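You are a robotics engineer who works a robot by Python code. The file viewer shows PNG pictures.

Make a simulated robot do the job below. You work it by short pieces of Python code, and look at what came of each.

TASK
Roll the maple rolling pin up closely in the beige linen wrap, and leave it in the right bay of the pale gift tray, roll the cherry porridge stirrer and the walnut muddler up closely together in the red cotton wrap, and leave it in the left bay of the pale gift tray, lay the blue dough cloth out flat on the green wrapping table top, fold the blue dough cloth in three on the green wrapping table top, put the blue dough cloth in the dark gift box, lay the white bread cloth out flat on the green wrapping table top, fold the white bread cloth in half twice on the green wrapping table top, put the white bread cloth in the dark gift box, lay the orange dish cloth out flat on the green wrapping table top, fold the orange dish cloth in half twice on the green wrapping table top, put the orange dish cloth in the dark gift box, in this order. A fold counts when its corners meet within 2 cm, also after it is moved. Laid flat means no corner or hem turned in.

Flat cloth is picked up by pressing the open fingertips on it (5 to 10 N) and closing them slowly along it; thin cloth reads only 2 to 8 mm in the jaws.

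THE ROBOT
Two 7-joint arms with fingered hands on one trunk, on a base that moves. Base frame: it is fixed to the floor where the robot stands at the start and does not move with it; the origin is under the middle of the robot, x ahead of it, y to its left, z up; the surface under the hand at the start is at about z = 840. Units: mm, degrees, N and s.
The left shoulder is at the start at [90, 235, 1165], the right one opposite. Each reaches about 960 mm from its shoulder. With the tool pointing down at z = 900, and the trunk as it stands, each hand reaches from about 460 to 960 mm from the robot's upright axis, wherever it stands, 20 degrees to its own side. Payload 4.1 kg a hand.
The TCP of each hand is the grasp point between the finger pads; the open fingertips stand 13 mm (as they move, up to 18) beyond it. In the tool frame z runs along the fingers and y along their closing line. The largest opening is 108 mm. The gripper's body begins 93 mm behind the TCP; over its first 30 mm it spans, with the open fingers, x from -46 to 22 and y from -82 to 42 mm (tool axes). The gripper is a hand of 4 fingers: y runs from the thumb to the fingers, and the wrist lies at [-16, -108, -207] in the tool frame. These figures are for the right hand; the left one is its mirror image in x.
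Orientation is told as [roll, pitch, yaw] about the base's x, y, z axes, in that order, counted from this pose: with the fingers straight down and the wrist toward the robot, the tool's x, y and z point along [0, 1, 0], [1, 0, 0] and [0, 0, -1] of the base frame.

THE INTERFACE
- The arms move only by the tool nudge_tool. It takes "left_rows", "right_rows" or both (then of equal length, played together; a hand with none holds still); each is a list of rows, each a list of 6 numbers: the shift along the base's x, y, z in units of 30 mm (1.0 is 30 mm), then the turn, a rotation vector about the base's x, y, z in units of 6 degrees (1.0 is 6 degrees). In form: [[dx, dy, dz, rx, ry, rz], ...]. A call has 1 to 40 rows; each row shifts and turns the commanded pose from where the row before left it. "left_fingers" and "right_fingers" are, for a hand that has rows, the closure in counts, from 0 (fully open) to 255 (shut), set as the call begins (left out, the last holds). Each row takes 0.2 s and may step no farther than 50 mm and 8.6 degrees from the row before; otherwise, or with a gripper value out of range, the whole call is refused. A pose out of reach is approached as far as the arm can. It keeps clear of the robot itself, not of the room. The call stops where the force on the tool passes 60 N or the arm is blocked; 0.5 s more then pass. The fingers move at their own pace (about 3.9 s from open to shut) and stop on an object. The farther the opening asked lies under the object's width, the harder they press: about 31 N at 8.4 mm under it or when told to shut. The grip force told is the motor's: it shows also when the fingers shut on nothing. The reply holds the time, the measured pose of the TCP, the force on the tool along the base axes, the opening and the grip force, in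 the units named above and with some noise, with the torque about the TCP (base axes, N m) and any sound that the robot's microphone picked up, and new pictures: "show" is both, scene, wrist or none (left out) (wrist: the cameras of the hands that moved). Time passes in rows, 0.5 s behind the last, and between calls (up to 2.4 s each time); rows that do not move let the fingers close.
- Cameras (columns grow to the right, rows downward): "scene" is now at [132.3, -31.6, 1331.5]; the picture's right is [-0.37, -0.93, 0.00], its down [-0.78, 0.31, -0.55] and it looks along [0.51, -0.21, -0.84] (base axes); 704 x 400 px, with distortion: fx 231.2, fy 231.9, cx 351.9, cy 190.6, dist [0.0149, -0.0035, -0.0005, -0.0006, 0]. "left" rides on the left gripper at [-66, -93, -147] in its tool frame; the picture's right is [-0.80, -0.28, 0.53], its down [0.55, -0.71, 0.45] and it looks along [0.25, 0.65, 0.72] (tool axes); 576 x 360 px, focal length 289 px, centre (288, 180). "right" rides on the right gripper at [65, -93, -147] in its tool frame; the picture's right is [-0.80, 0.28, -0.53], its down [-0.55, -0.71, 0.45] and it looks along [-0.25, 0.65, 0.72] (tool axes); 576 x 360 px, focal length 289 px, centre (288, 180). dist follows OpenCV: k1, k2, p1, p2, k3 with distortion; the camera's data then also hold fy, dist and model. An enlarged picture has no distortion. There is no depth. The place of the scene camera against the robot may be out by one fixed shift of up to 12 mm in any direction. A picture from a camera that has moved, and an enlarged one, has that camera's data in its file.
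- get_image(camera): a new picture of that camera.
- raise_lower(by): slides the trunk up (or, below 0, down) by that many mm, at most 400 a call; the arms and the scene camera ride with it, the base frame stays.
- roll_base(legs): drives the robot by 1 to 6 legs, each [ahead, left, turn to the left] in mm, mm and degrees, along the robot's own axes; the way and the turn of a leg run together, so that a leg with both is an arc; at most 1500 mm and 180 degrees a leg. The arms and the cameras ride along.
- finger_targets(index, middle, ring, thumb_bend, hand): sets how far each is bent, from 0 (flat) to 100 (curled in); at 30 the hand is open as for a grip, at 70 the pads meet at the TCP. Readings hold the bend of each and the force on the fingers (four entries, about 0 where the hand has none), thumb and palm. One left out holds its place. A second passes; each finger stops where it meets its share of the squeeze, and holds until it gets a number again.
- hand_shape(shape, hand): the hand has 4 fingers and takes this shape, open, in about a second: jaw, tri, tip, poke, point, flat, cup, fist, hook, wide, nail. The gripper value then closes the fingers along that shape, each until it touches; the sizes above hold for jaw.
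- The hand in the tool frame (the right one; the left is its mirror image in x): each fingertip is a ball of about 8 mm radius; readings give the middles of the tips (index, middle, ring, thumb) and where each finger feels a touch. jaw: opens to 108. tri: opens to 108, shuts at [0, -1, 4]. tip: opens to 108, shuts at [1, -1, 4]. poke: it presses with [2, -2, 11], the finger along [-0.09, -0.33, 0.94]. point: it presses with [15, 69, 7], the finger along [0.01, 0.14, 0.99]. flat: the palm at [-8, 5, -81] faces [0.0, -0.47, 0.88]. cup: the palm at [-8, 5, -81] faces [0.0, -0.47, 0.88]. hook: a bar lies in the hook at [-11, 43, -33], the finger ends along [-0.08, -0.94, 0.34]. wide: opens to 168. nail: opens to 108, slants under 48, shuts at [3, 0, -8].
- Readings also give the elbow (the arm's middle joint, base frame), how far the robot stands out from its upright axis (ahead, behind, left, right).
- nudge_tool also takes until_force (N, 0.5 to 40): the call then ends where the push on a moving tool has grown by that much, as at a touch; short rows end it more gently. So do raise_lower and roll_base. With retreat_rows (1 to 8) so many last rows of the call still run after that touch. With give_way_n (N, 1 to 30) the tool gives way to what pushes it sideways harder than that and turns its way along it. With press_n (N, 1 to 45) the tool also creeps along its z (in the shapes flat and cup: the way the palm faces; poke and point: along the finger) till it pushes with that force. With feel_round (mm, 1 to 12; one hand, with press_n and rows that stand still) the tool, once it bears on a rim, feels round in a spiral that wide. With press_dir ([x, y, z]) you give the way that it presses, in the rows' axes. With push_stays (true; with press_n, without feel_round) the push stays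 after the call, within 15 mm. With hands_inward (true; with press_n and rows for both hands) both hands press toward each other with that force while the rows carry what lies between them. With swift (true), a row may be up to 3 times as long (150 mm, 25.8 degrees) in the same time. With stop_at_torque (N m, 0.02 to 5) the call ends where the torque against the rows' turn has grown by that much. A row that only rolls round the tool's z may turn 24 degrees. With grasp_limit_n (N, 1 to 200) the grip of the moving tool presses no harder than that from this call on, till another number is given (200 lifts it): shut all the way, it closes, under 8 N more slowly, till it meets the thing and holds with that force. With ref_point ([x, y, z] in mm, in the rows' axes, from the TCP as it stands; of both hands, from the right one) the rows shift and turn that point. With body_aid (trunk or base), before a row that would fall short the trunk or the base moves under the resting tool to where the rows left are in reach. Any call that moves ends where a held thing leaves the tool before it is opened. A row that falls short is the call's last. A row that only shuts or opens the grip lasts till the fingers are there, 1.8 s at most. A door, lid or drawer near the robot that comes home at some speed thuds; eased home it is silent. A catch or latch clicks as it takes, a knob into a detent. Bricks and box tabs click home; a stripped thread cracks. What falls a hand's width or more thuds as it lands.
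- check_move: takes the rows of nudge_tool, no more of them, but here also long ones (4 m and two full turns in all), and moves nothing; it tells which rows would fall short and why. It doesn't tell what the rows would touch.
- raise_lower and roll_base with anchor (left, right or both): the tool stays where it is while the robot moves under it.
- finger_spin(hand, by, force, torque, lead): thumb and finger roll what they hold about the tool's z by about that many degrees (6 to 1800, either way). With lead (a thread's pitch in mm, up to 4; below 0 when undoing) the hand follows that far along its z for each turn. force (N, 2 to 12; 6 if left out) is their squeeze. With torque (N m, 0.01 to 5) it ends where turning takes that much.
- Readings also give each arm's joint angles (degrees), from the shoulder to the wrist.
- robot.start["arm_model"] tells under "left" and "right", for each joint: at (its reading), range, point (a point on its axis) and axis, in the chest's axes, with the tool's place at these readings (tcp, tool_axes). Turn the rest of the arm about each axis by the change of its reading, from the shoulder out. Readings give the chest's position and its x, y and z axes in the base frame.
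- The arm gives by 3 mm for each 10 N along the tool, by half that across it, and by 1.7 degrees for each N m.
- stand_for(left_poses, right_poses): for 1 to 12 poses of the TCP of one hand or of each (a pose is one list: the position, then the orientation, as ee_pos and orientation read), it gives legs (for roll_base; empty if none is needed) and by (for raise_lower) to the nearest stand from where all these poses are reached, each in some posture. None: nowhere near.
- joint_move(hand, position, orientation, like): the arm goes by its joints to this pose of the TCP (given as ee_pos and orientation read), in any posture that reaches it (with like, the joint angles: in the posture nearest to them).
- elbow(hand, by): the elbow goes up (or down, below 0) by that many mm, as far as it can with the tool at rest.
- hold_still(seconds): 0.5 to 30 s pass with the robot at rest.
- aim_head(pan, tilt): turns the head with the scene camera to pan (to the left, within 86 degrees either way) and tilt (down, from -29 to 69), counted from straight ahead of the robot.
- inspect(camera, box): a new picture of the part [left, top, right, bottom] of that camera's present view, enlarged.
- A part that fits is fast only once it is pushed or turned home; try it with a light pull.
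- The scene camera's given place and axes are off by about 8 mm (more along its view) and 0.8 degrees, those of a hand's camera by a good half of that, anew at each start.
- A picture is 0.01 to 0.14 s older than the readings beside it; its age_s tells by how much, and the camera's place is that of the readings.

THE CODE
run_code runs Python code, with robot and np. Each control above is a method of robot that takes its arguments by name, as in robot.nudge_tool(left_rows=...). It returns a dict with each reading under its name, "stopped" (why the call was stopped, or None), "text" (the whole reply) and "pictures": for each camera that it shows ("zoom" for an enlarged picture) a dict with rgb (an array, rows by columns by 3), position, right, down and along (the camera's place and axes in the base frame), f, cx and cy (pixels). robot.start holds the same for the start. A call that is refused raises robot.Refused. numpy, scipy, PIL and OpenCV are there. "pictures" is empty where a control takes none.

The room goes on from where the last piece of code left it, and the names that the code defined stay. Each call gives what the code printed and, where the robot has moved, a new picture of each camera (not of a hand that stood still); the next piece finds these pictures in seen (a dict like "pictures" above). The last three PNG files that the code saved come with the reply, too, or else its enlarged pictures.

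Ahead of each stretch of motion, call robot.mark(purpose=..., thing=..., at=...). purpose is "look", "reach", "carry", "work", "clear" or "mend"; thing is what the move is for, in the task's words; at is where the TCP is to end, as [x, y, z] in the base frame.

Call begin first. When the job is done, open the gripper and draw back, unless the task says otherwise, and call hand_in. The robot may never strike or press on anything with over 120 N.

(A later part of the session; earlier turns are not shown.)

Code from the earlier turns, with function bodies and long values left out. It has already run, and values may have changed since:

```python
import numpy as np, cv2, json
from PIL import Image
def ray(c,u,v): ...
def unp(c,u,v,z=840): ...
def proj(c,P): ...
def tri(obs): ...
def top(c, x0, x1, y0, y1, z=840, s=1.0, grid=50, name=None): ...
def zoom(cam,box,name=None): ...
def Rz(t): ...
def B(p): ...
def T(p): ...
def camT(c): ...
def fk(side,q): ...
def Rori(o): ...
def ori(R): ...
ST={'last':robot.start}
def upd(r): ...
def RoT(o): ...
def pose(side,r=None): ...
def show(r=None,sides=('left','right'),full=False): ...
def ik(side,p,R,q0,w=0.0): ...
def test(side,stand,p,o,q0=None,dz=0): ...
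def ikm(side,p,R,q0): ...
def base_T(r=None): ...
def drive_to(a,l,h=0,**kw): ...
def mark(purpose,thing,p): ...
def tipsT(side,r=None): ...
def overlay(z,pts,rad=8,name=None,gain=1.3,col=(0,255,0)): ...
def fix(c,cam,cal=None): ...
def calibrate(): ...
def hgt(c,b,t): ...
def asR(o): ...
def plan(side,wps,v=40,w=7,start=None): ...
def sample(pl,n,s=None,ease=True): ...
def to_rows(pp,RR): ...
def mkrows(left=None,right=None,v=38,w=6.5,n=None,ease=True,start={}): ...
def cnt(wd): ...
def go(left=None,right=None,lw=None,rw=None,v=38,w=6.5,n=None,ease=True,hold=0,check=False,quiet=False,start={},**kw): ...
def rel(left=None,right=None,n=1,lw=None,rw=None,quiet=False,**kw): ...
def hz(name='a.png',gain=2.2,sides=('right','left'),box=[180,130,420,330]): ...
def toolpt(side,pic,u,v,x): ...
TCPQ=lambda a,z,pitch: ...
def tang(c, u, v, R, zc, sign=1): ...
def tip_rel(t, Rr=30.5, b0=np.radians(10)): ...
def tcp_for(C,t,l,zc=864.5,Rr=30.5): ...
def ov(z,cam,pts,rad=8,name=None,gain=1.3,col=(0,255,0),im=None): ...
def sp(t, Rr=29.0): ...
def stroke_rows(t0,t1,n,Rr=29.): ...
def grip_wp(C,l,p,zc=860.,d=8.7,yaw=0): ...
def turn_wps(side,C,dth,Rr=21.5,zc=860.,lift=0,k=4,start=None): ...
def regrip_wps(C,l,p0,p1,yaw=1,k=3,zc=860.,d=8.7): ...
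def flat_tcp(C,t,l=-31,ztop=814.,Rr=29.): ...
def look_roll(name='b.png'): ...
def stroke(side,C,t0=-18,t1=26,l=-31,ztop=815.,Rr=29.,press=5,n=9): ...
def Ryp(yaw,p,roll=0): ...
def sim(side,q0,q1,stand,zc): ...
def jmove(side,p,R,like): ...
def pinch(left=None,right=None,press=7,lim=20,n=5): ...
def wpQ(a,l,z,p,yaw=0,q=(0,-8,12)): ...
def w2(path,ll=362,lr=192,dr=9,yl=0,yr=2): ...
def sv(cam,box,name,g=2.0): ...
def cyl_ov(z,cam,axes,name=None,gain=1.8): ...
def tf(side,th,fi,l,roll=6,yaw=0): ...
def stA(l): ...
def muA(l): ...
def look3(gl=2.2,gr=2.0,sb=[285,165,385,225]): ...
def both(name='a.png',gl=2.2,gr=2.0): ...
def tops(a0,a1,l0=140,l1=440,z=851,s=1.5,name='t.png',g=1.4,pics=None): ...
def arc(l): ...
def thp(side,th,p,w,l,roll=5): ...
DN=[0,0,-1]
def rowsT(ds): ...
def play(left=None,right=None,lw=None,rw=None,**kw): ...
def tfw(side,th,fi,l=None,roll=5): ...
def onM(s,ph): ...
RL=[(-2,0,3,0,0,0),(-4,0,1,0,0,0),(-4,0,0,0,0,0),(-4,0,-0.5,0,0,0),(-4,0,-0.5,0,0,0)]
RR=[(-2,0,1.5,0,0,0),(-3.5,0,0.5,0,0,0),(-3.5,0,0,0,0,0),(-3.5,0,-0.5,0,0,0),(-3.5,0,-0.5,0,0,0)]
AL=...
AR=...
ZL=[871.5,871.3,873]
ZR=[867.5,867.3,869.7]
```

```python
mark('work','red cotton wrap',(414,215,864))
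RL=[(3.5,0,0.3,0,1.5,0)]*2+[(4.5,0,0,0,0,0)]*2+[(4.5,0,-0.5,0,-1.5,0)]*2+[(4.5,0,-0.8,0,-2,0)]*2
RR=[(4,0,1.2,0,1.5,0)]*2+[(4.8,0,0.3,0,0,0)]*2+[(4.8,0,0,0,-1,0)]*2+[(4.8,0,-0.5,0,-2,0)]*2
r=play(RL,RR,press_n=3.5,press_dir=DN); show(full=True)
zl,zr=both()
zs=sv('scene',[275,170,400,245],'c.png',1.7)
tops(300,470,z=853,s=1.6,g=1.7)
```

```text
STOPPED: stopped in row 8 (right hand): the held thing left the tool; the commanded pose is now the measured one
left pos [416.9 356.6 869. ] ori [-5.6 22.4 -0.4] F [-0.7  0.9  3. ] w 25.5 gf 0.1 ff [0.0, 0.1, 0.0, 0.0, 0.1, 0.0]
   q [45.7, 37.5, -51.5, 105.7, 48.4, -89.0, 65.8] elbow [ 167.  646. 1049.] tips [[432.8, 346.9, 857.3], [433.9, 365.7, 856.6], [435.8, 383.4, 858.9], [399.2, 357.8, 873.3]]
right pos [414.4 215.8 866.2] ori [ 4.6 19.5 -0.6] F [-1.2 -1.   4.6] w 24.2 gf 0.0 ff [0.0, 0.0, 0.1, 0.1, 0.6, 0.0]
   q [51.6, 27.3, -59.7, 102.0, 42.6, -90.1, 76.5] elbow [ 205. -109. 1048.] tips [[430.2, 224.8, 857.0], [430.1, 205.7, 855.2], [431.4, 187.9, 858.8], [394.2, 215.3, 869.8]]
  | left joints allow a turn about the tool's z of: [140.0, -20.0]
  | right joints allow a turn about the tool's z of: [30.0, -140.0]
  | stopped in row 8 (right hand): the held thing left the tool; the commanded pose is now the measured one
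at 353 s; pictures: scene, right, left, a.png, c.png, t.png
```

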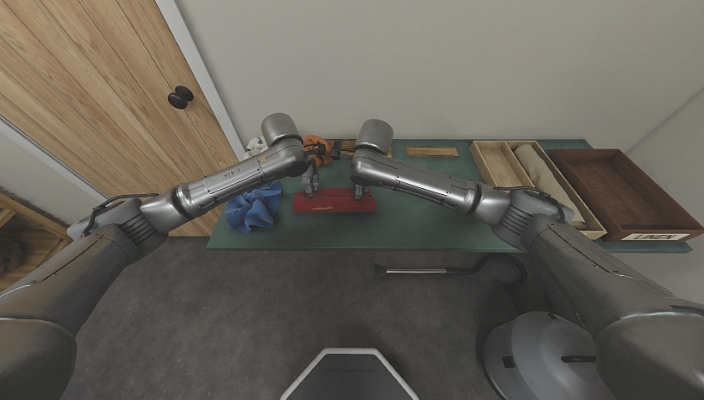

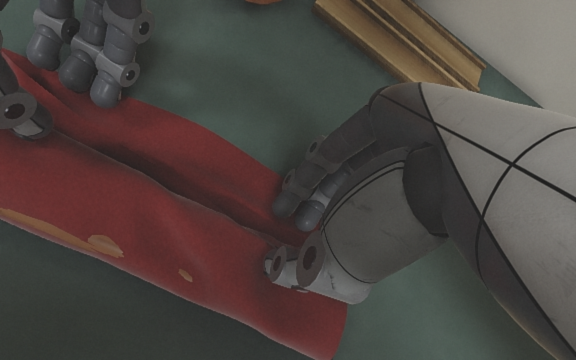

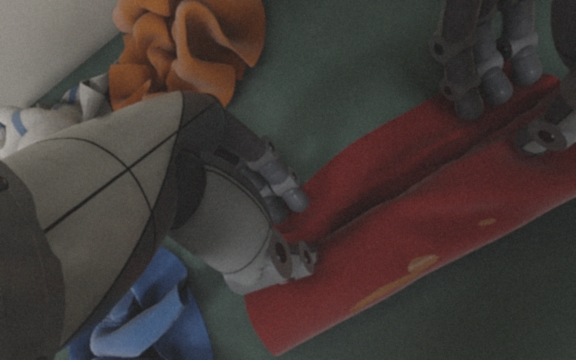

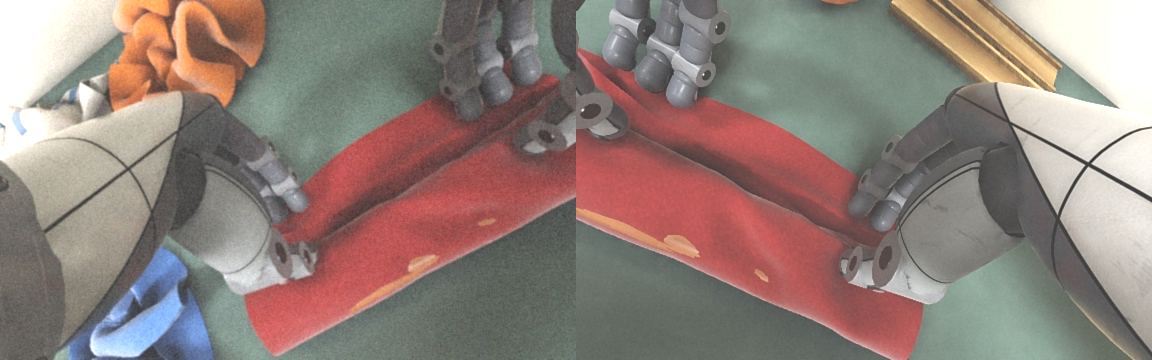

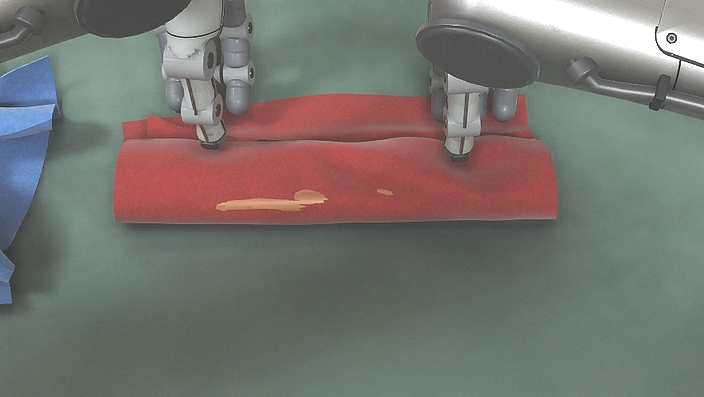

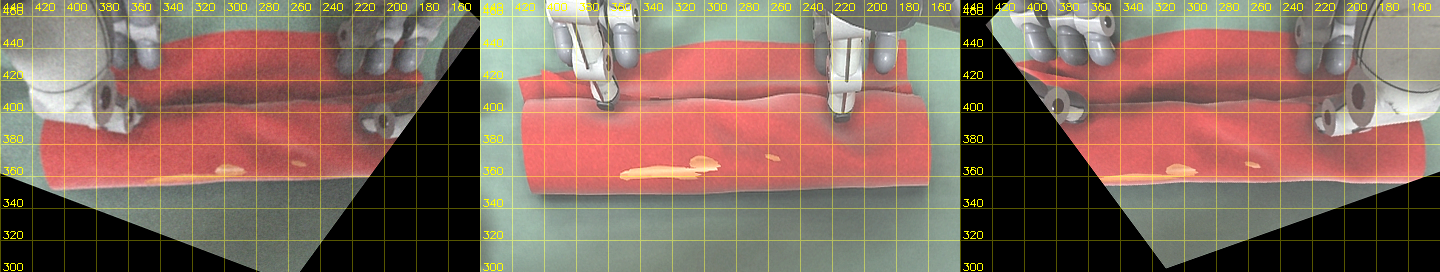

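```python
mark('work','red cotton wrap',(383,215,872))
AL=[thp('left',(396,884),16,30,357),thp('left',(364,884),8,30,357),thp('left',(359,873),5,30,357)]
AR=[thp('right',(392,882),14,30,215),thp('right',(366,882),7,30,215),thp('right',(362,869.5),2,30,215)]
r=go(left=AL,right=AR,lw=30,rw=30,v=16,quiet=True); show(full=True)
mark('work','red cotton wrap',(474,215,870))
dz=[0,0.8,0.5,0,0,-0.5,-0.5,-0.5,0,0.5,0.5,0.5,0,0,-0.5,-0.8]
RL=[(0,0,0,0,0,0)]+[(5.8,0,z,0,0.5,0) for z in dz]
RR=[(0,0,0,0,0,0)]+[(5.7,0,z,0,0.5,0) for z in dz]
r=play(RL,RR,press_n=3.5,press_dir=DN); show(full=True)
zl,zr=both()
zs=sv('scene',[275,160,400,235],'c.png',1.7)
tops(350,520,z=853,s=1.6,g=1.7)
```

```text
left pos [381.3 356.6 873.2] ori [-5.1  4.7 -0.1] F [-1.1 -0.1  1.6] w 29.9 gf 0.1 ff [0.0, 0.1, 0.0, 0.0, 0.1, 0.0]
   q [36.5, 40.9, -55.6, 121.4, 24.2, -85.8, 73.9] elbow [ 116.  678. 1018.] tips [[404.3, 346.9, 867.0], [403.8, 366.5, 866.5], [404.0, 383.4, 868.8], [356.5, 357.1, 872.3]]
right pos [385.6 214.3 870.6] ori [ 5.   1.5 -0.1] F [0.4 0.6 1.2] w 29.4 gf 0.0 ff [0.1, 0.1, 0.1, 0.0, 0.0, 0.1]
   q [45.0, 30.2, -66.5, 115.3, 18.2, -89.2, 84.6] elbow [ 172. -136. 1018.] tips [[408.1, 222.7, 867.0], [408.1, 204.5, 865.5], [408.7, 187.3, 867.4], [362.8, 213.7, 867.8]]
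  | left joints allow a turn about the tool's z of: [240.0, -30.0]
  | right joints allow a turn about the tool's z of: [30.0, -250.0]
left pos [474.2 356.8 871. ] ori [-5.  12.9  0. ] F [-1.4  0.3  2. ] w 29.1 gf 0.1 ff [0.0, 0.1, 0.1, 0.0, 0.0, 0.0]
   q [46.9, 35.7, -52.3, 99.9, 39.6, -82.0, 63.4] elbow [ 175.  634. 1049.] tips [[496.0, 347.2, 861.6], [495.4, 366.7, 861.2], [495.9, 383.7, 863.5], [451.4, 356.9, 872.9]]
right pos [475.1 213.5 864.8] ori [ 4.9 10.1  0.1] F [-0.7  0.3  3. ] w 31.7 gf 0.1 ff [0.1, 0.1, 0.0, 0.0, 1.2, 0.0]
   q [52.6, 26.4, -60.7, 95.1, 34.2, -81.7, 73.2] elbow [ 209. -101. 1051.] tips [[496.8, 221.9, 857.9], [496.6, 203.8, 856.5], [497.6, 186.5, 858.3], [452.2, 212.7, 865.5]]
  | left joints allow a turn about the tool's z of: [120.0, -20.0]
  | right joints allow a turn about the tool's z of: [30.0, -120.0]
at 359 s; pictures: scene, right, left, a.png, c.png, t.png
```

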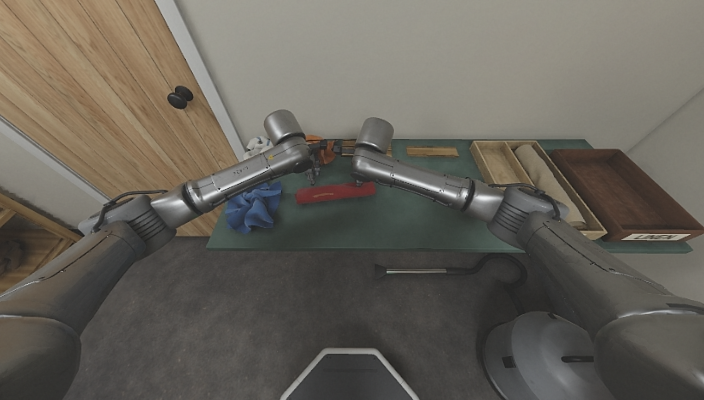

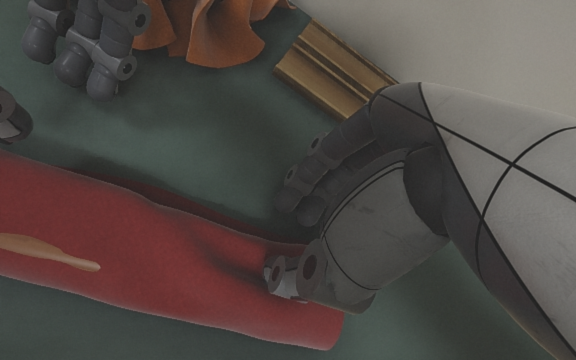

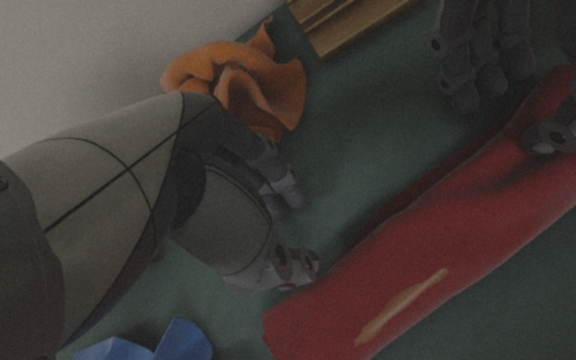

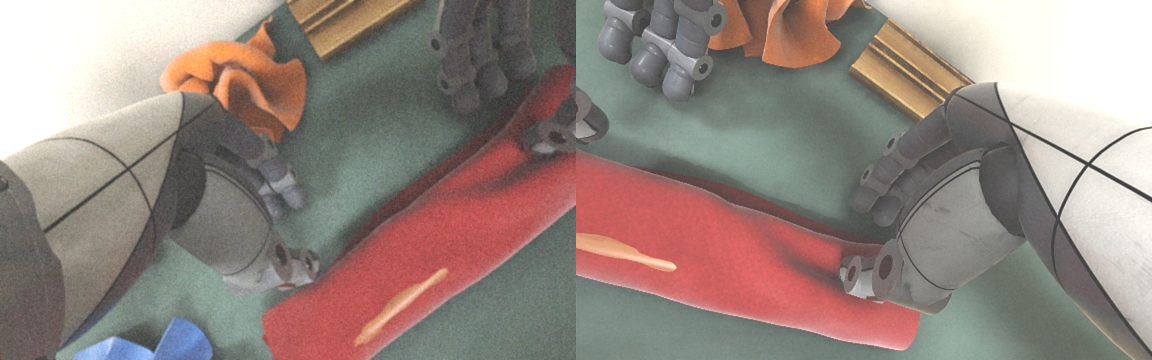

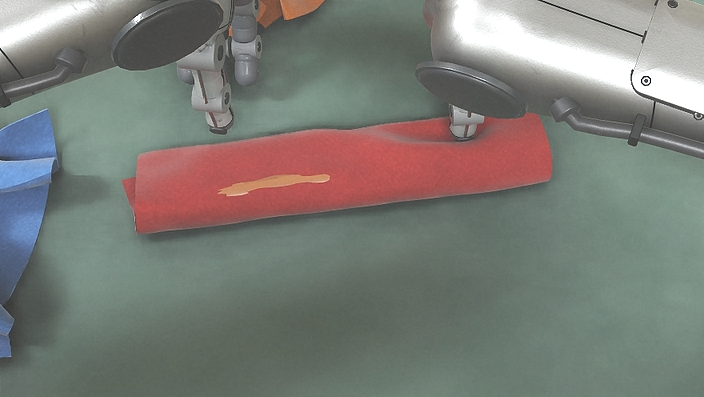

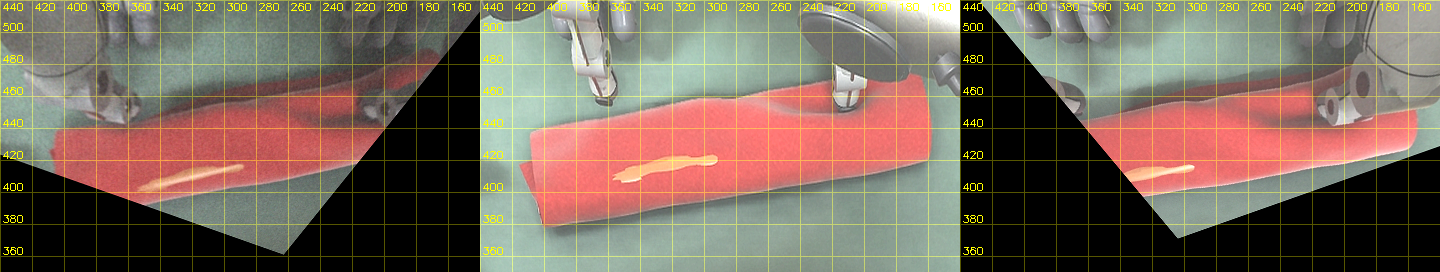

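```python
def thy(side,th3,p,w,yaw,roll=0):
    R=Ryp(yaw,p,roll); q=np.array([-2.0 if side=='right' else 2.0,-(w/2+8.7),2.8])
    return (np.array(th3,float)-R@q,R)
u=np.array([np.cos(np.radians(9)),np.sin(np.radians(9)),0])
S0=np.array([414,286,0.])
mark('work','red cotton wrap',(436,290,872))
AL=[((470,365,900),(-4,10,0)),((420,430,965),(0,3,0)),((360,480,1000),(0,0,0))]
AR=[thy('right',(450,214,882),9,30,1,4),thy('right',(425,255,888),7,30,5,2),thy('right',S0-4*u+[0,0,880],5,30,9,2)]
go(left=AL,right=AR,check=True)
r=go(left=AL,right=AR,v=28,quiet=True); show(full=True)
r=rel(right=(0,0,-6),n=2,until_force=5); 
r=play(right=[(0,0,0,0,0,0)]*2+[tuple(5*u)+(0,0,0)]*6,press_n=4.5,press_dir=DN); show(sides=['right'],full=True)
zr=robot.get_image(camera='right')['pictures']['right']
zs=sv('scene',[275,160,400,235],'c.png',1.7)
tops(350,520,z=853,s=2,g=1.5,pics=(('scene',zs),('right',zr)))
```

```text
check 7 every row is in reach
left fingertips at the last pose, as now bent (base frame): [[521.0, 310.0, 996.0], [528.0, 328.0, 997.0], [533.0, 344.0, 1001.0], [481.0, 335.0, 998.0]]
right fingertips at the last pose, as now bent (base frame): [[530.0, 127.0, 875.0], [528.0, 109.0, 874.0], [525.0, 92.0, 878.0], [485.0, 127.0, 879.0]]
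left pos [ 359.   480.1 1000.8] ori [-0.  -0.1 -0.1] F [-0.2 -0.2  1.4] w 29.4 gf 0.0 ff [0.0, 0.0, 0.0, 0.0, 0.0, 0.1]
   q [35.7, 60.6, -40.5, 138.1, 37.4, -90.8, 69.0] elbow [  77.  773. 1107.] tips [[382.4, 470.9, 995.7], [381.9, 490.4, 996.9], [382.0, 507.1, 1000.7], [335.3, 480.9, 998.0]]
right pos [433.1 290.8 880.8] ori [2.  4.7 8.8] F [ 0.6 -0.7 -0.9] w 28.3 gf 0.0 ff [0.0, 0.0, 0.0, 0.0, 0.0, 0.0]
   q [54.8, 20.7, -66.5, 99.5, 27.7, -84.5, 74.3] elbow [ 217.  -61. 1049.] tips [[453.8, 302.4, 875.5], [456.6, 284.4, 875.0], [460.0, 267.6, 877.8], [410.6, 286.5, 879.3]]
  | left joints allow a turn about the tool's z of: [250.0, -80.0]
  | right joints allow a turn about the tool's z of: [120.0, -140.0]
right pos [433.6 290.8 875.3] ori [2.  4.7 8.8] F [ 0.2 -0.3  0.8] w 28.3 gf 0.0 ff [0.0, 0.0, 0.0, 0.0, 0.0, 0.1]
  | right joints allow a turn about the tool's z of: [120.0, -140.0]
right pos [463.7 296.  871.8] ori [2.  5.  8.8] F [ 0.  -0.4  4.5] w 31.2 gf 0.1 ff [0.1, 0.0, 0.0, 0.1, 1.0, 0.0]
   q [56.3, 18.8, -66.0, 92.0, 29.0, -80.3, 71.3] elbow [ 223.  -46. 1054.] tips [[484.4, 307.6, 866.4], [487.1, 289.6, 865.9], [490.6, 272.8, 868.6], [441.3, 291.5, 871.8]]
  | right joints allow a turn about the tool's z of: [90.0, -120.0]
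at 365 s; pictures: scene, right, left, c.png, t.png
```

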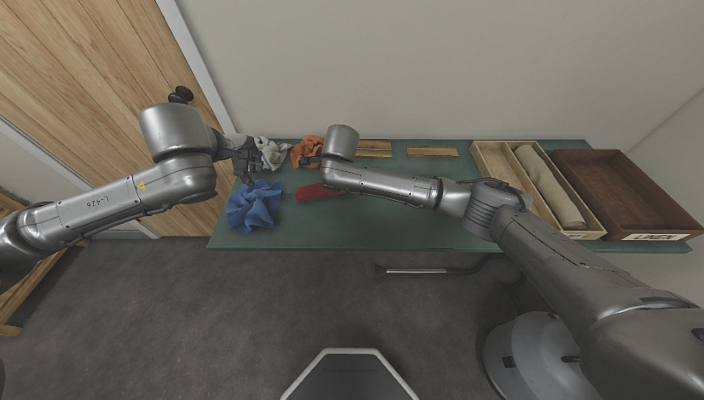

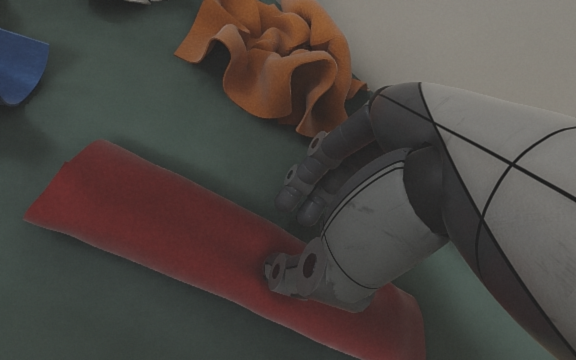

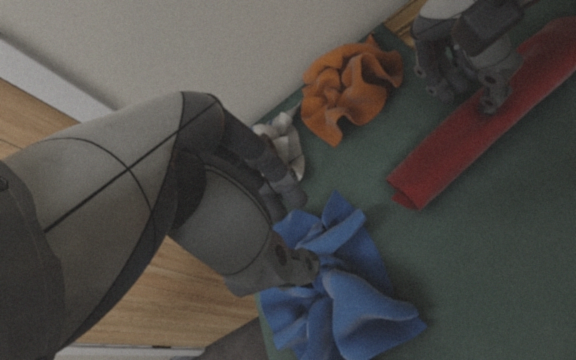

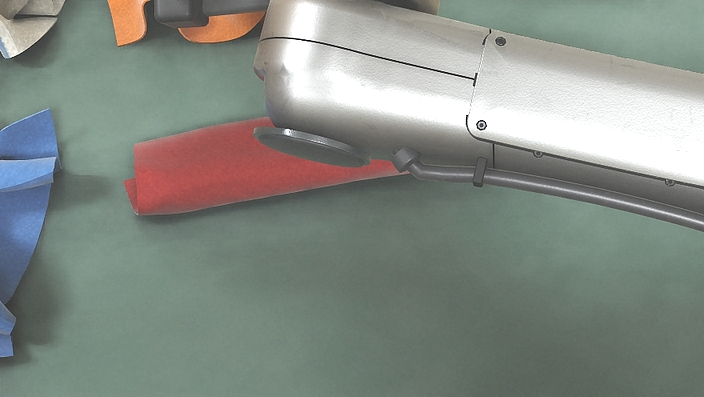

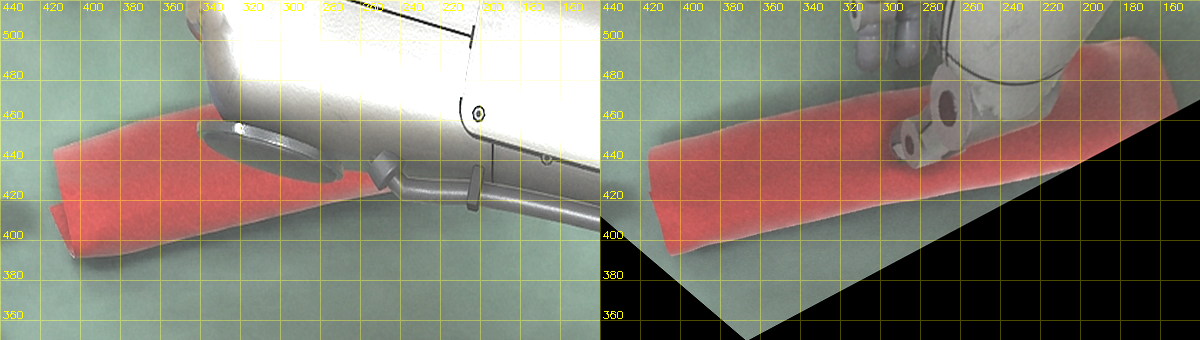

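```python
mark('reach','red roll (stirrer and muddler in the red cotton wrap)',(447,291,855))
r=go(right=[((461,295,884),(2,3,10)),((449,292,888),(2,0,12)),((446.5,291,880),(3,-0.5,13))],rw=76,n=8,quiet=True)
r=go(right=[((446.5,291,855),(3,-0.5,13))],n=5,until_force=6); 
r=rel(right=(0,0,0),n=3,rw=35,grasp_limit_n=10,quiet=True); show(sides=['right'],full=True)
a=robot.get_image(camera='left')['pictures']['left']
sv('left',[370,0,576,220],'a.png',2.6); sv('right',[0,100,440,360],'b.png',2.2);
```

```text
right pos [446.6 290.9 854.9] ori [ 2.6 -0.5 13.2] F [-1.1 -0.2  0.9] w 75.1 gf 0.1 ff [0.1, 0.0, 0.0, 0.0, 0.1, 0.0]
  | right joints allow a turn about the tool's z of: [70.0, -140.0]
right pos [446.7 290.9 855.2] ori [ 2.6 -0.5 13.2] F [-0.8 -0.1  1. ] w 26.8 gf 2.0 ff [0.0, 0.0, 0.0, 0.1, 0.0, 0.0]
   q [51.7, 21.4, -68.2, 97.2, 20.9, -75.6, 71.2] elbow [ 204.  -70. 1032.] tips [[462.7, 302.7, 850.9], [467.0, 285.8, 851.1], [473.1, 269.5, 853.6], [427.5, 285.2, 853.0]]
  | right joints allow a turn about the tool's z of: [70.0, -140.0]
at 371 s; pictures: scene, right, a.png, b.png
```

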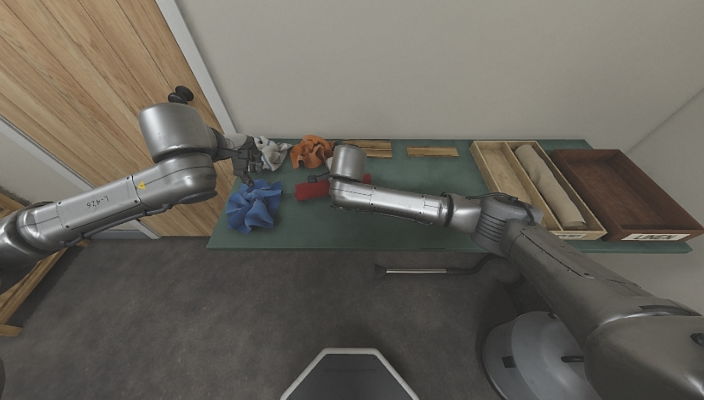

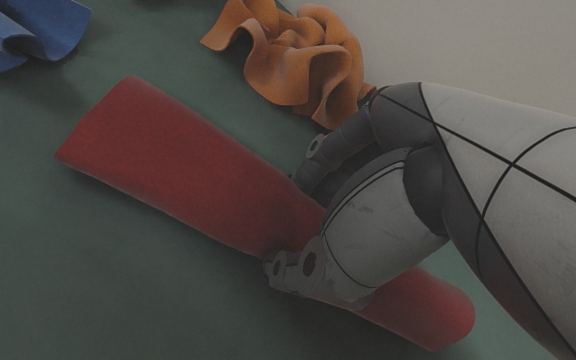

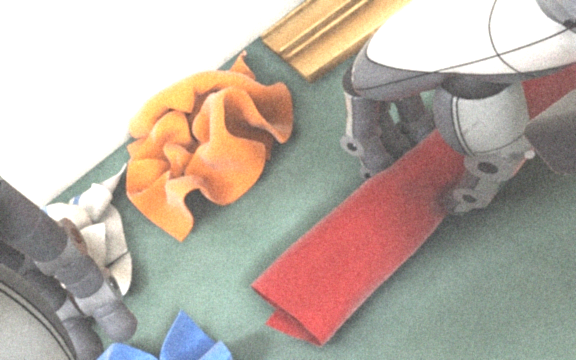

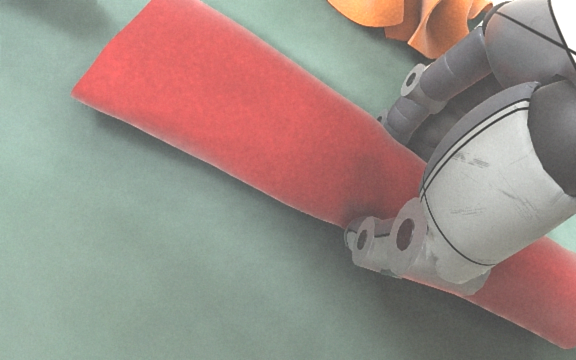

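```python
r=upd(robot.hold_still(seconds=0.5)); show(sides=['right'],full=True)
pl=robot.get_image(camera='left')['pictures']['left']; pr=robot.get_image(camera='right')['pictures']['right']
A=sv('left',[370,100,530,220],'a.png',2.6); Bz=sv('right',[30,60,230,200],'b.png',2.2); C=sv('scene',[290,170,380,210],'c.png',1.7)
print([l for l in r['text'].split('\n') if 'right_touch' in l or 'right_bend' in l or 'right_torque' in l])
```

```text
right pos [446.7 290.9 855.1] ori [ 2.6 -0.5 13.2] F [-0.8 -0.2  1.1] w 26.3 gf 0.4 ff [0.0, 0.0, 0.1, 0.0, 0.1, 0.0]
   q [51.7, 21.4, -68.2, 97.2, 20.9, -75.6, 71.2] elbow [ 204.  -70. 1032.] tips [[462.7, 302.6, 850.8], [467.0, 285.7, 851.0], [473.2, 269.4, 853.5], [425.8, 284.1, 852.0]]
['right_torque: [-0.03, 0.11, 0.0]', 'right_bend: [63.0, 62.0, 61.0, 59.0]']
at 371 s; pictures: scene, a.png, b.png, c.png
```

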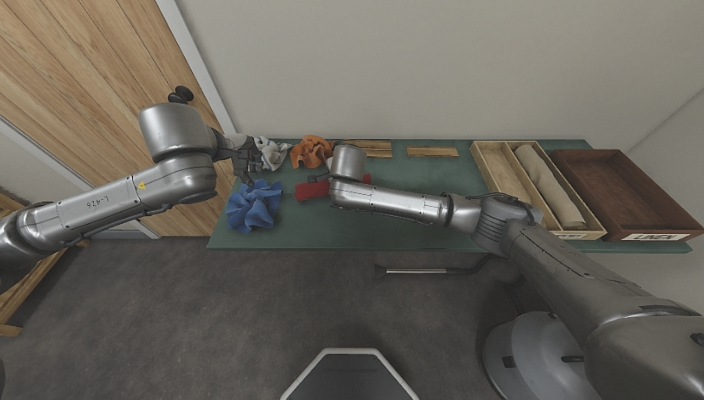

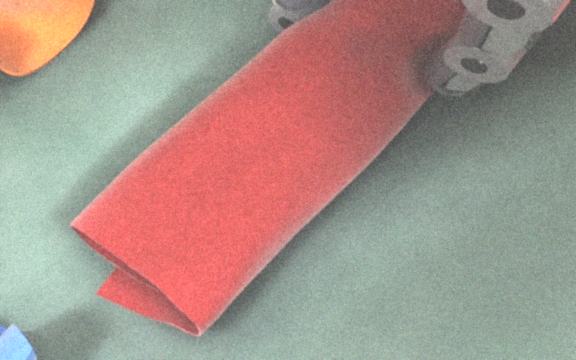

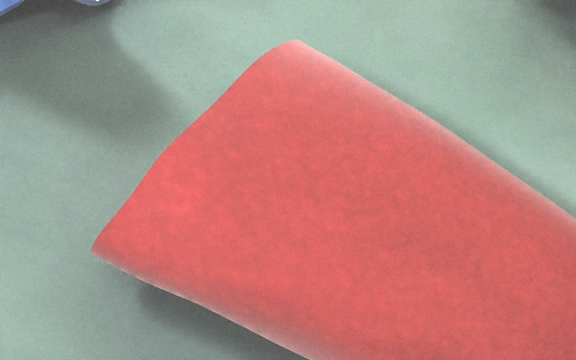

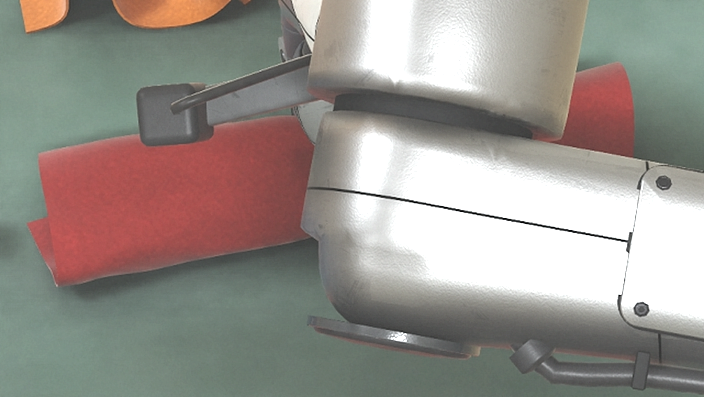

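```python
cA,cB,cC=fix(A,'left'),fix(Bz,'right'),fix(C,'scene')
print('far top',tri([(cA,72,225),(cB,294,40),(cC,39,154)]))
print('near',tri([(cA,199,335),(cB,91,248),(cC,58,287)]))
print('tail',tri([(cA,97,294),(cC,27,223)]))
print(unp(cC,630,66,860),unp(cC,630,66,850))
```

```text
far top (array([445.14417884, 415.75965427, 867.89899383]), [array([ 0.4, -0.8]), array([-1.4,  3.6]), array([-1.4, -1.5])])
near (array([390.9586885 , 402.53715853, 851.75293695]), [array([-0.4,  1.6]), array([1., 9.]), array([-1.8, -3.9])])
tail (array([430.54046292, 422.92793637, 839.94621858]), [array([-0. ,  0.3]), array([ 0.2, -0.2])])
[504.36027076 170.85344732 860.        ] [513.80492528 169.76950727 850.        ]
at 371 s; pictures: none, as the robot has not moved
```

```python
tp=tipsT('right')
z1=zoom('left',[460,40,576,130]); z2=zoom('right',[200,130,480,350])
ov(z1,'left',list(tp),name='a.png',gain=2.8); ov(z2,'right',list(tp),name='b.png',gain=2.4)
c2=fix(z2,'right')
ims=[top(fix(pr,'right'),370,530,140,440,z=zz,s=2,grid=20) for zz in (853,)]+[top(fix(pl,'left'),370,530,140,440,z=853,s=2,grid=20)]
Image.fromarray(np.clip(np.hstack(ims)*1.6,0,255).astype(np.uint8)).save('t.png')
print(fix(pr,'right')['position'],fix(pl,'left')['position'])
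```

```text
[342.77503203 325.28915728 999.14802586] [ 263.03706238  415.62582866 1149.59061122]
at 371 s; pictures: a.png, b.png, t.png
```

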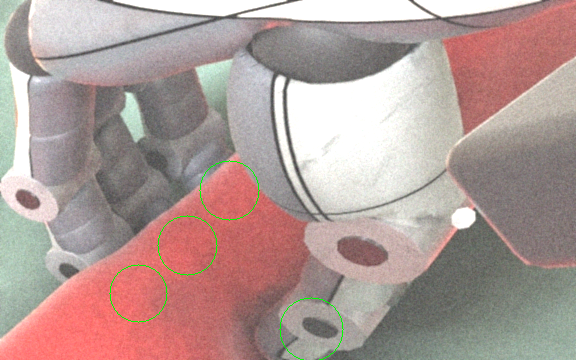

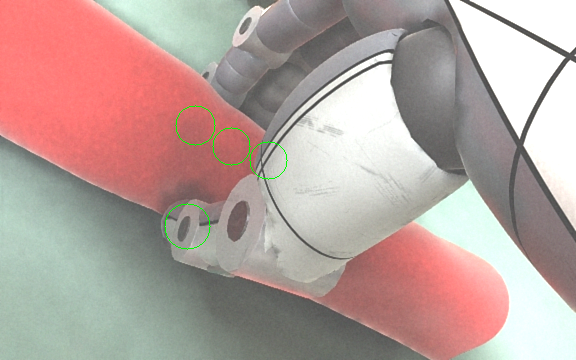

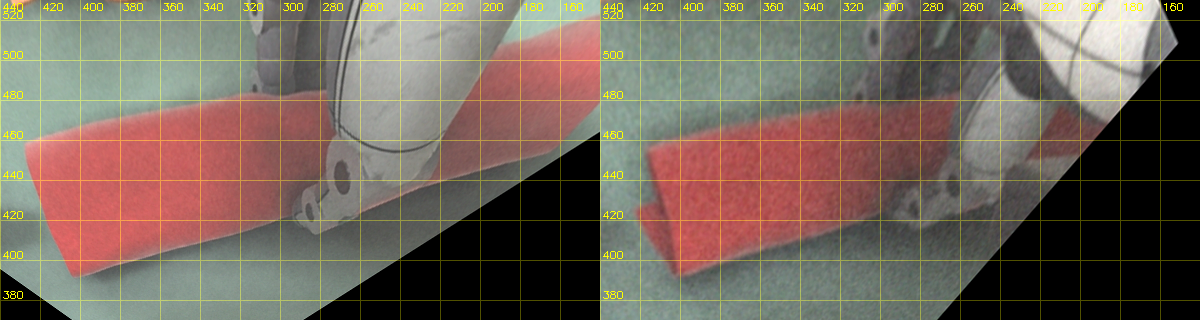

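```python
mark('carry','red roll (stirrer and muddler in the red cotton wrap)',(447,291,872))
r=rel(right=(0,0,16),n=4,quiet=True); show(sides=['right'],full=True)
pl=robot.get_image(camera='left')['pictures']['left']; pr=robot.get_image(camera='right')['pictures']['right']
A=sv('left',[360,10,576,220],'a.png',2.6); C=sv('scene',[290,165,380,210],'c.png',1.7)
Image.fromarray(np.clip(pr['rgb']*2.2,0,255).astype(np.uint8)).save('b.png')
```

```text
right pos [446.7 290.7 870.5] ori [ 2.6 -0.5 13.2] F [-0.5 -1.7  0.9] w 26.3 gf 0.6 ff [0.0, 0.1, 0.0, 0.0, 0.0, 0.0]
   q [53.0, 22.1, -67.9, 98.8, 22.4, -77.0, 71.6] elbow [ 210.  -72. 1041.] tips [[462.7, 302.5, 866.2], [466.9, 285.6, 866.4], [473.1, 269.2, 868.9], [425.7, 284.0, 867.4]]
  | right joints allow a turn about the tool's z of: [120.0, -140.0]
at 372 s; pictures: scene, right, a.png, c.png, b.png
```

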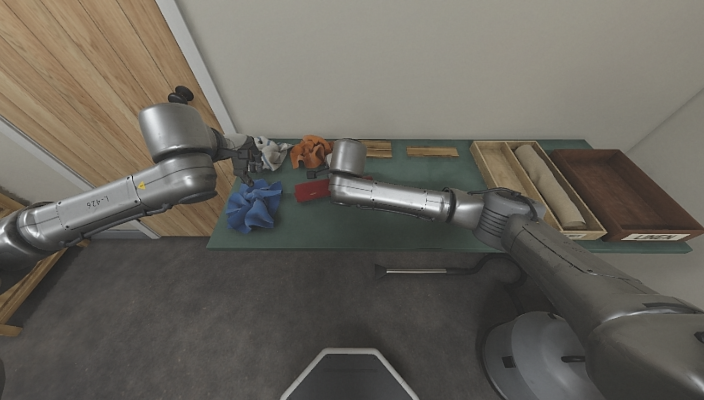

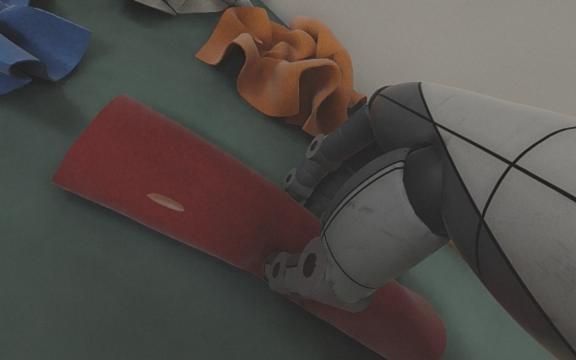

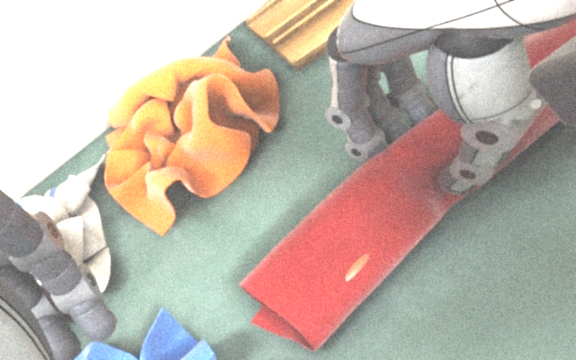

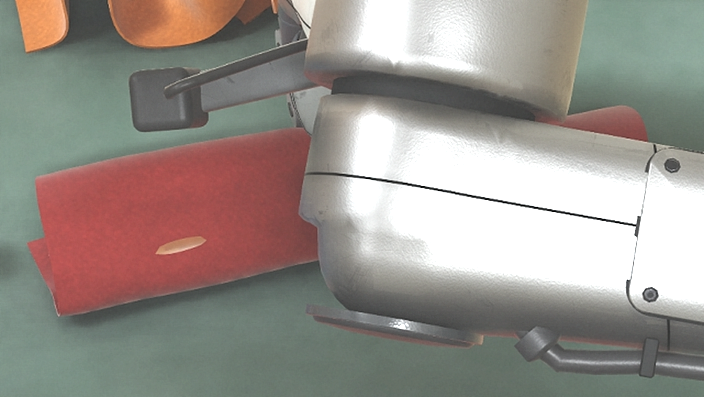

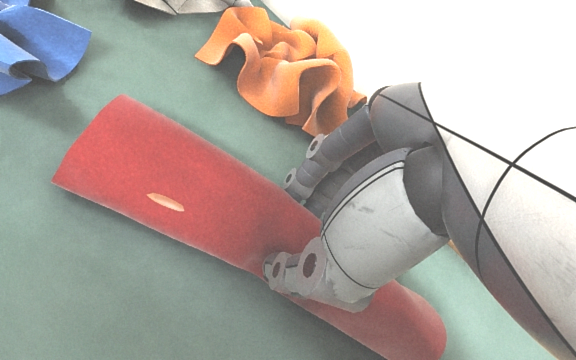

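```python
cA,cB,cC=fix(A,'left'),fix(pr,'right'),fix(C,'scene')
print('far top',tri([(cA,240,286),(cB,121,95),(cC,36,180)]))
print('near',tri([(cA,316,351),(cB,51,182),(cC,58,316)]))
print('spot',tri([(cA,357,268),(cB,165,202),(cC,181,246)]))
print('tail',tri([(cA,251,323),(cC,27,242)]))
tp=tipsT('right')
z1=zoom('left',[440,30,576,150]); z2=zoom('right',[200,130,480,350])
ov(z1,'left',list(tp),name='a.png',gain=2.8); ov(z2,'right',list(tp),name='b.png',gain=2.4)
ims=[top(fix(pr,'right'),370,530,140,440,z=856,s=2,grid=20),top(fix(pl,'left'),370,530,140,440,z=856,s=2,grid=20)]
Image.fromarray(np.clip(np.hstack(ims)*1.6,0,255).astype(np.uint8)).save('t.png')
```

```text
far top (array([438.75764492, 415.27197292, 871.82750793]), [array([0.4, 0.1]), array([-0. ,  1.6]), array([-1.7, -2.2])])
near (array([387.00097123, 401.39600718, 849.99163341]), [array([-0.8,  0.8]), array([-0.2,  2.1]), array([ 0.1, -2.5])])
spot (array([414.32847644, 355.30987263, 859.86896746]), [array([-0.1,  0.4]), array([1. , 1.3]), array([-1.7, -1. ])])
tail (array([429.99295616, 422.90585598, 840.54649283]), [array([ 0. , -0.5]), array([-0.5,  0.6])])
at 372 s; pictures: a.png, b.png, t.png
```

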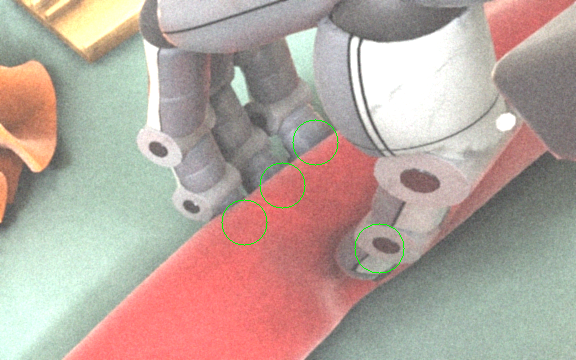

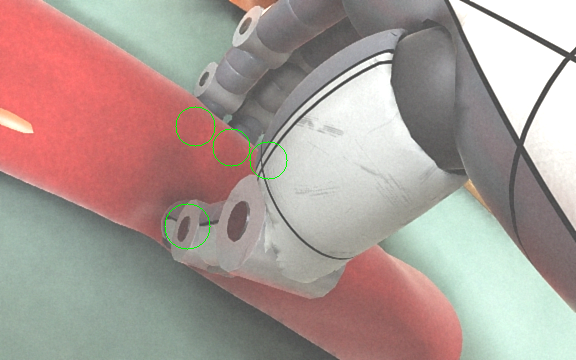

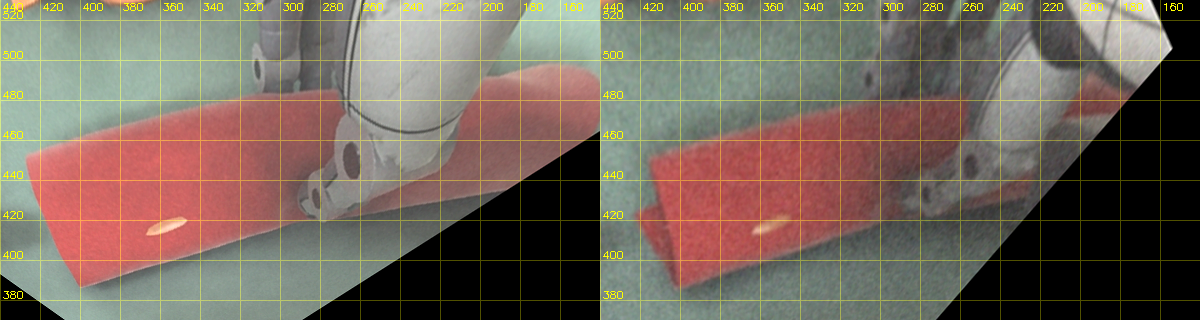

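```python
u=np.array([np.cos(np.radians(13)),np.sin(np.radians(13)),0])
mark('mend','red roll (stirrer and muddler in the red cotton wrap)',(439,289,855))
r=play(right=[tuple(-4*u)+(0,0,0),tuple(-4*u+[0,0,-1])+(0,0,0),(0,0,-4,0,0,0),(0,0,-5,0,0,0),(0,0,-4,0,0,0),(0,0,-1.5,0,0,0)],rw=43,until_force=7); show(sides=['right'],full=True)
r=rel(right=(0,0,0),n=4,rw=0,grasp_limit_n=12,quiet=True); show(sides=['right'],full=True)
pl=robot.get_image(camera='left')['pictures']['left']; pr=robot.get_image(camera='right')['pictures']['right']
A=sv('left',[360,10,576,220],'a.png',2.6)
Image.fromarray(np.clip(pr['rgb']*2.2,0,255).astype(np.uint8)).save('b.png')
```

```text
right pos [439.3 288.1 855.5] ori [ 2.6 -0.5 13.2] F [-0.5 -1.3  1.8] w 44.7 gf 0.1 ff [0.1, 0.0, 0.0, 0.0, 0.1, 0.1]
   q [51.3, 22.1, -68.6, 98.9, 20.6, -76.3, 71.9] elbow [ 202.  -75. 1031.] tips [[465.6, 302.9, 851.2], [470.0, 285.1, 850.9], [475.2, 268.9, 854.4], [410.5, 279.3, 852.2]]
  | right joints allow a turn about the tool's z of: [120.0, -150.0]
right pos [439.3 288.1 857.2] ori [ 2.7 -0.5 13.1] F [-0.1 -2.2  5.4] w 10.1 gf 12.1 ff [0.4, 0.3, 0.2, 0.1, 0.3, 0.0]
   q [51.4, 22.1, -68.5, 98.9, 20.7, -76.4, 72.0] elbow [ 202.  -75. 1032.] tips [[445.9, 299.6, 851.9], [452.6, 281.0, 851.8], [456.8, 264.1, 857.8], [416.0, 281.2, 852.9]]
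  | right joints allow a turn about the tool's z of: [120.0, -150.0]
at 378 s; pictures: scene, right, a.png, b.png
```

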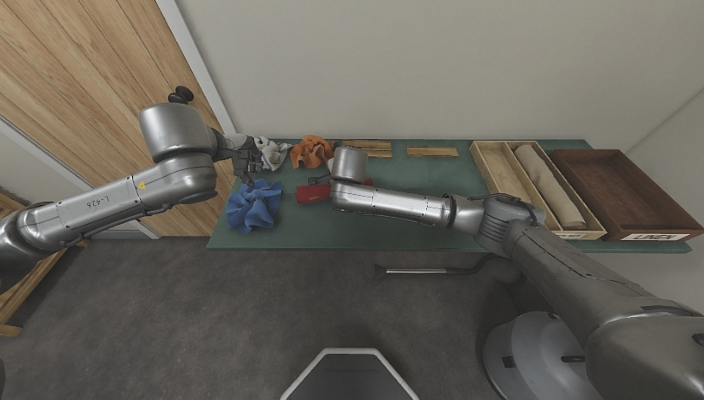

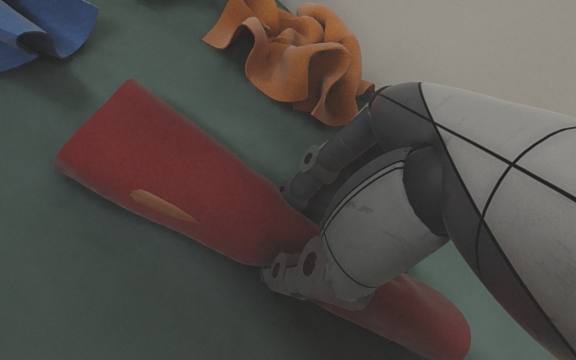

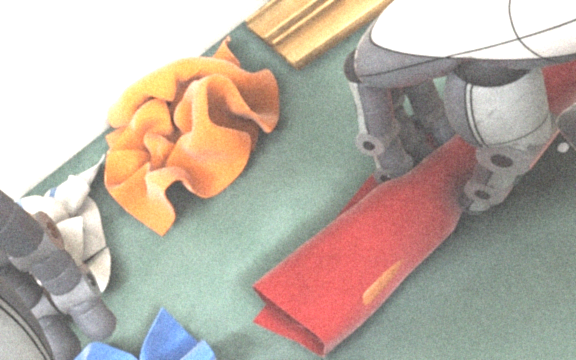

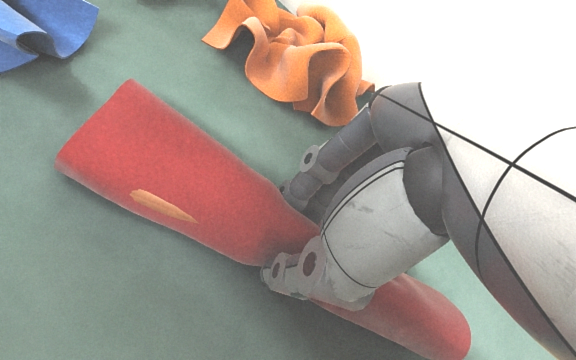

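```python
mark('carry','red roll (stirrer and muddler in the red cotton wrap)',(439,288,880))
r=rel(right=(0,0,24),n=5,quiet=True); show(sides=['right'],full=True)
pl=robot.get_image(camera='left')['pictures']['left']; pr=robot.get_image(camera='right')['pictures']['right']
A=sv('left',[360,10,576,220],'a.png',2.6)
Image.fromarray(np.clip(pr['rgb']*2.2,0,255).astype(np.uint8)).save('b.png')
C=sv('scene',[290,165,380,210],'c.png',1.7)
```

```text
right pos [438.9 288.6 879.1] ori [ 2.6 -0.5 13.2] F [-0.6 -0.7 -1.4] w 3.9 gf 0.1 ff [0.0, 0.1, 0.0, 0.1, 0.0, 0.1]
   q [52.6, 22.5, -67.1, 101.2, 22.3, -79.0, 71.5] elbow [ 208.  -76. 1040.] tips [[441.7, 298.4, 874.6], [446.0, 280.6, 874.9], [455.9, 264.6, 877.7], [424.4, 285.3, 876.1]]
  | right joints allow a turn about the tool's z of: [60.0, -160.0]
at 380 s; pictures: scene, right, a.png, b.png, c.png
```

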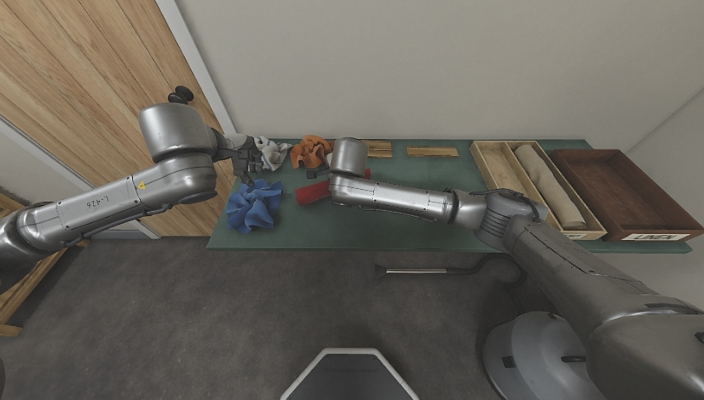

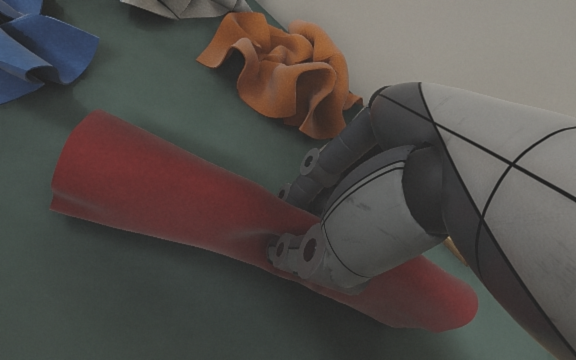

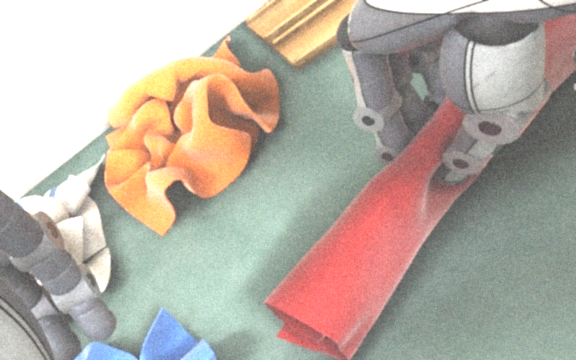

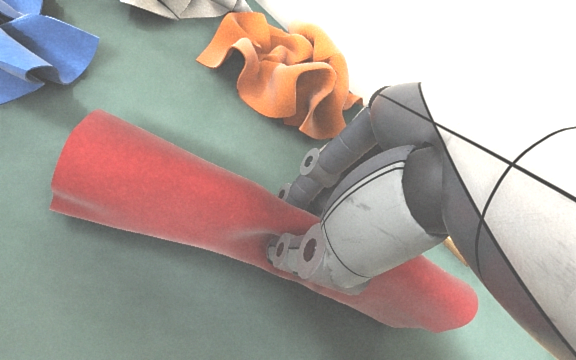

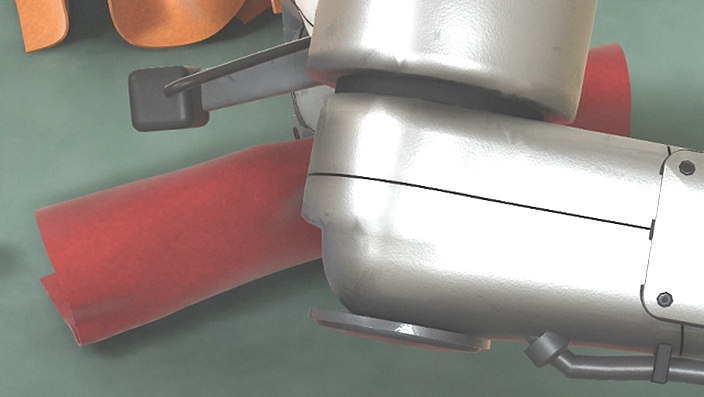

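```python
A=sv('left',[380,150,470,230],'a.png',2.8)
Bz=sv('right',[30,90,270,280],'b.png',2.6)
cA,cB,cC=fix(A,'left'),fix(pr,'right'),fix(C,'scene')
z2=sv('right',[280,220,500,350],'c.png',2.6)
print(ST['last']['right_bend'],ST['last']['right_torque'])
```

```text
[70.0, 71.0, 68.0, 65.0] [0.07, -0.19, 0.03]
at 380 s; pictures: a.png, b.png, c.png
```

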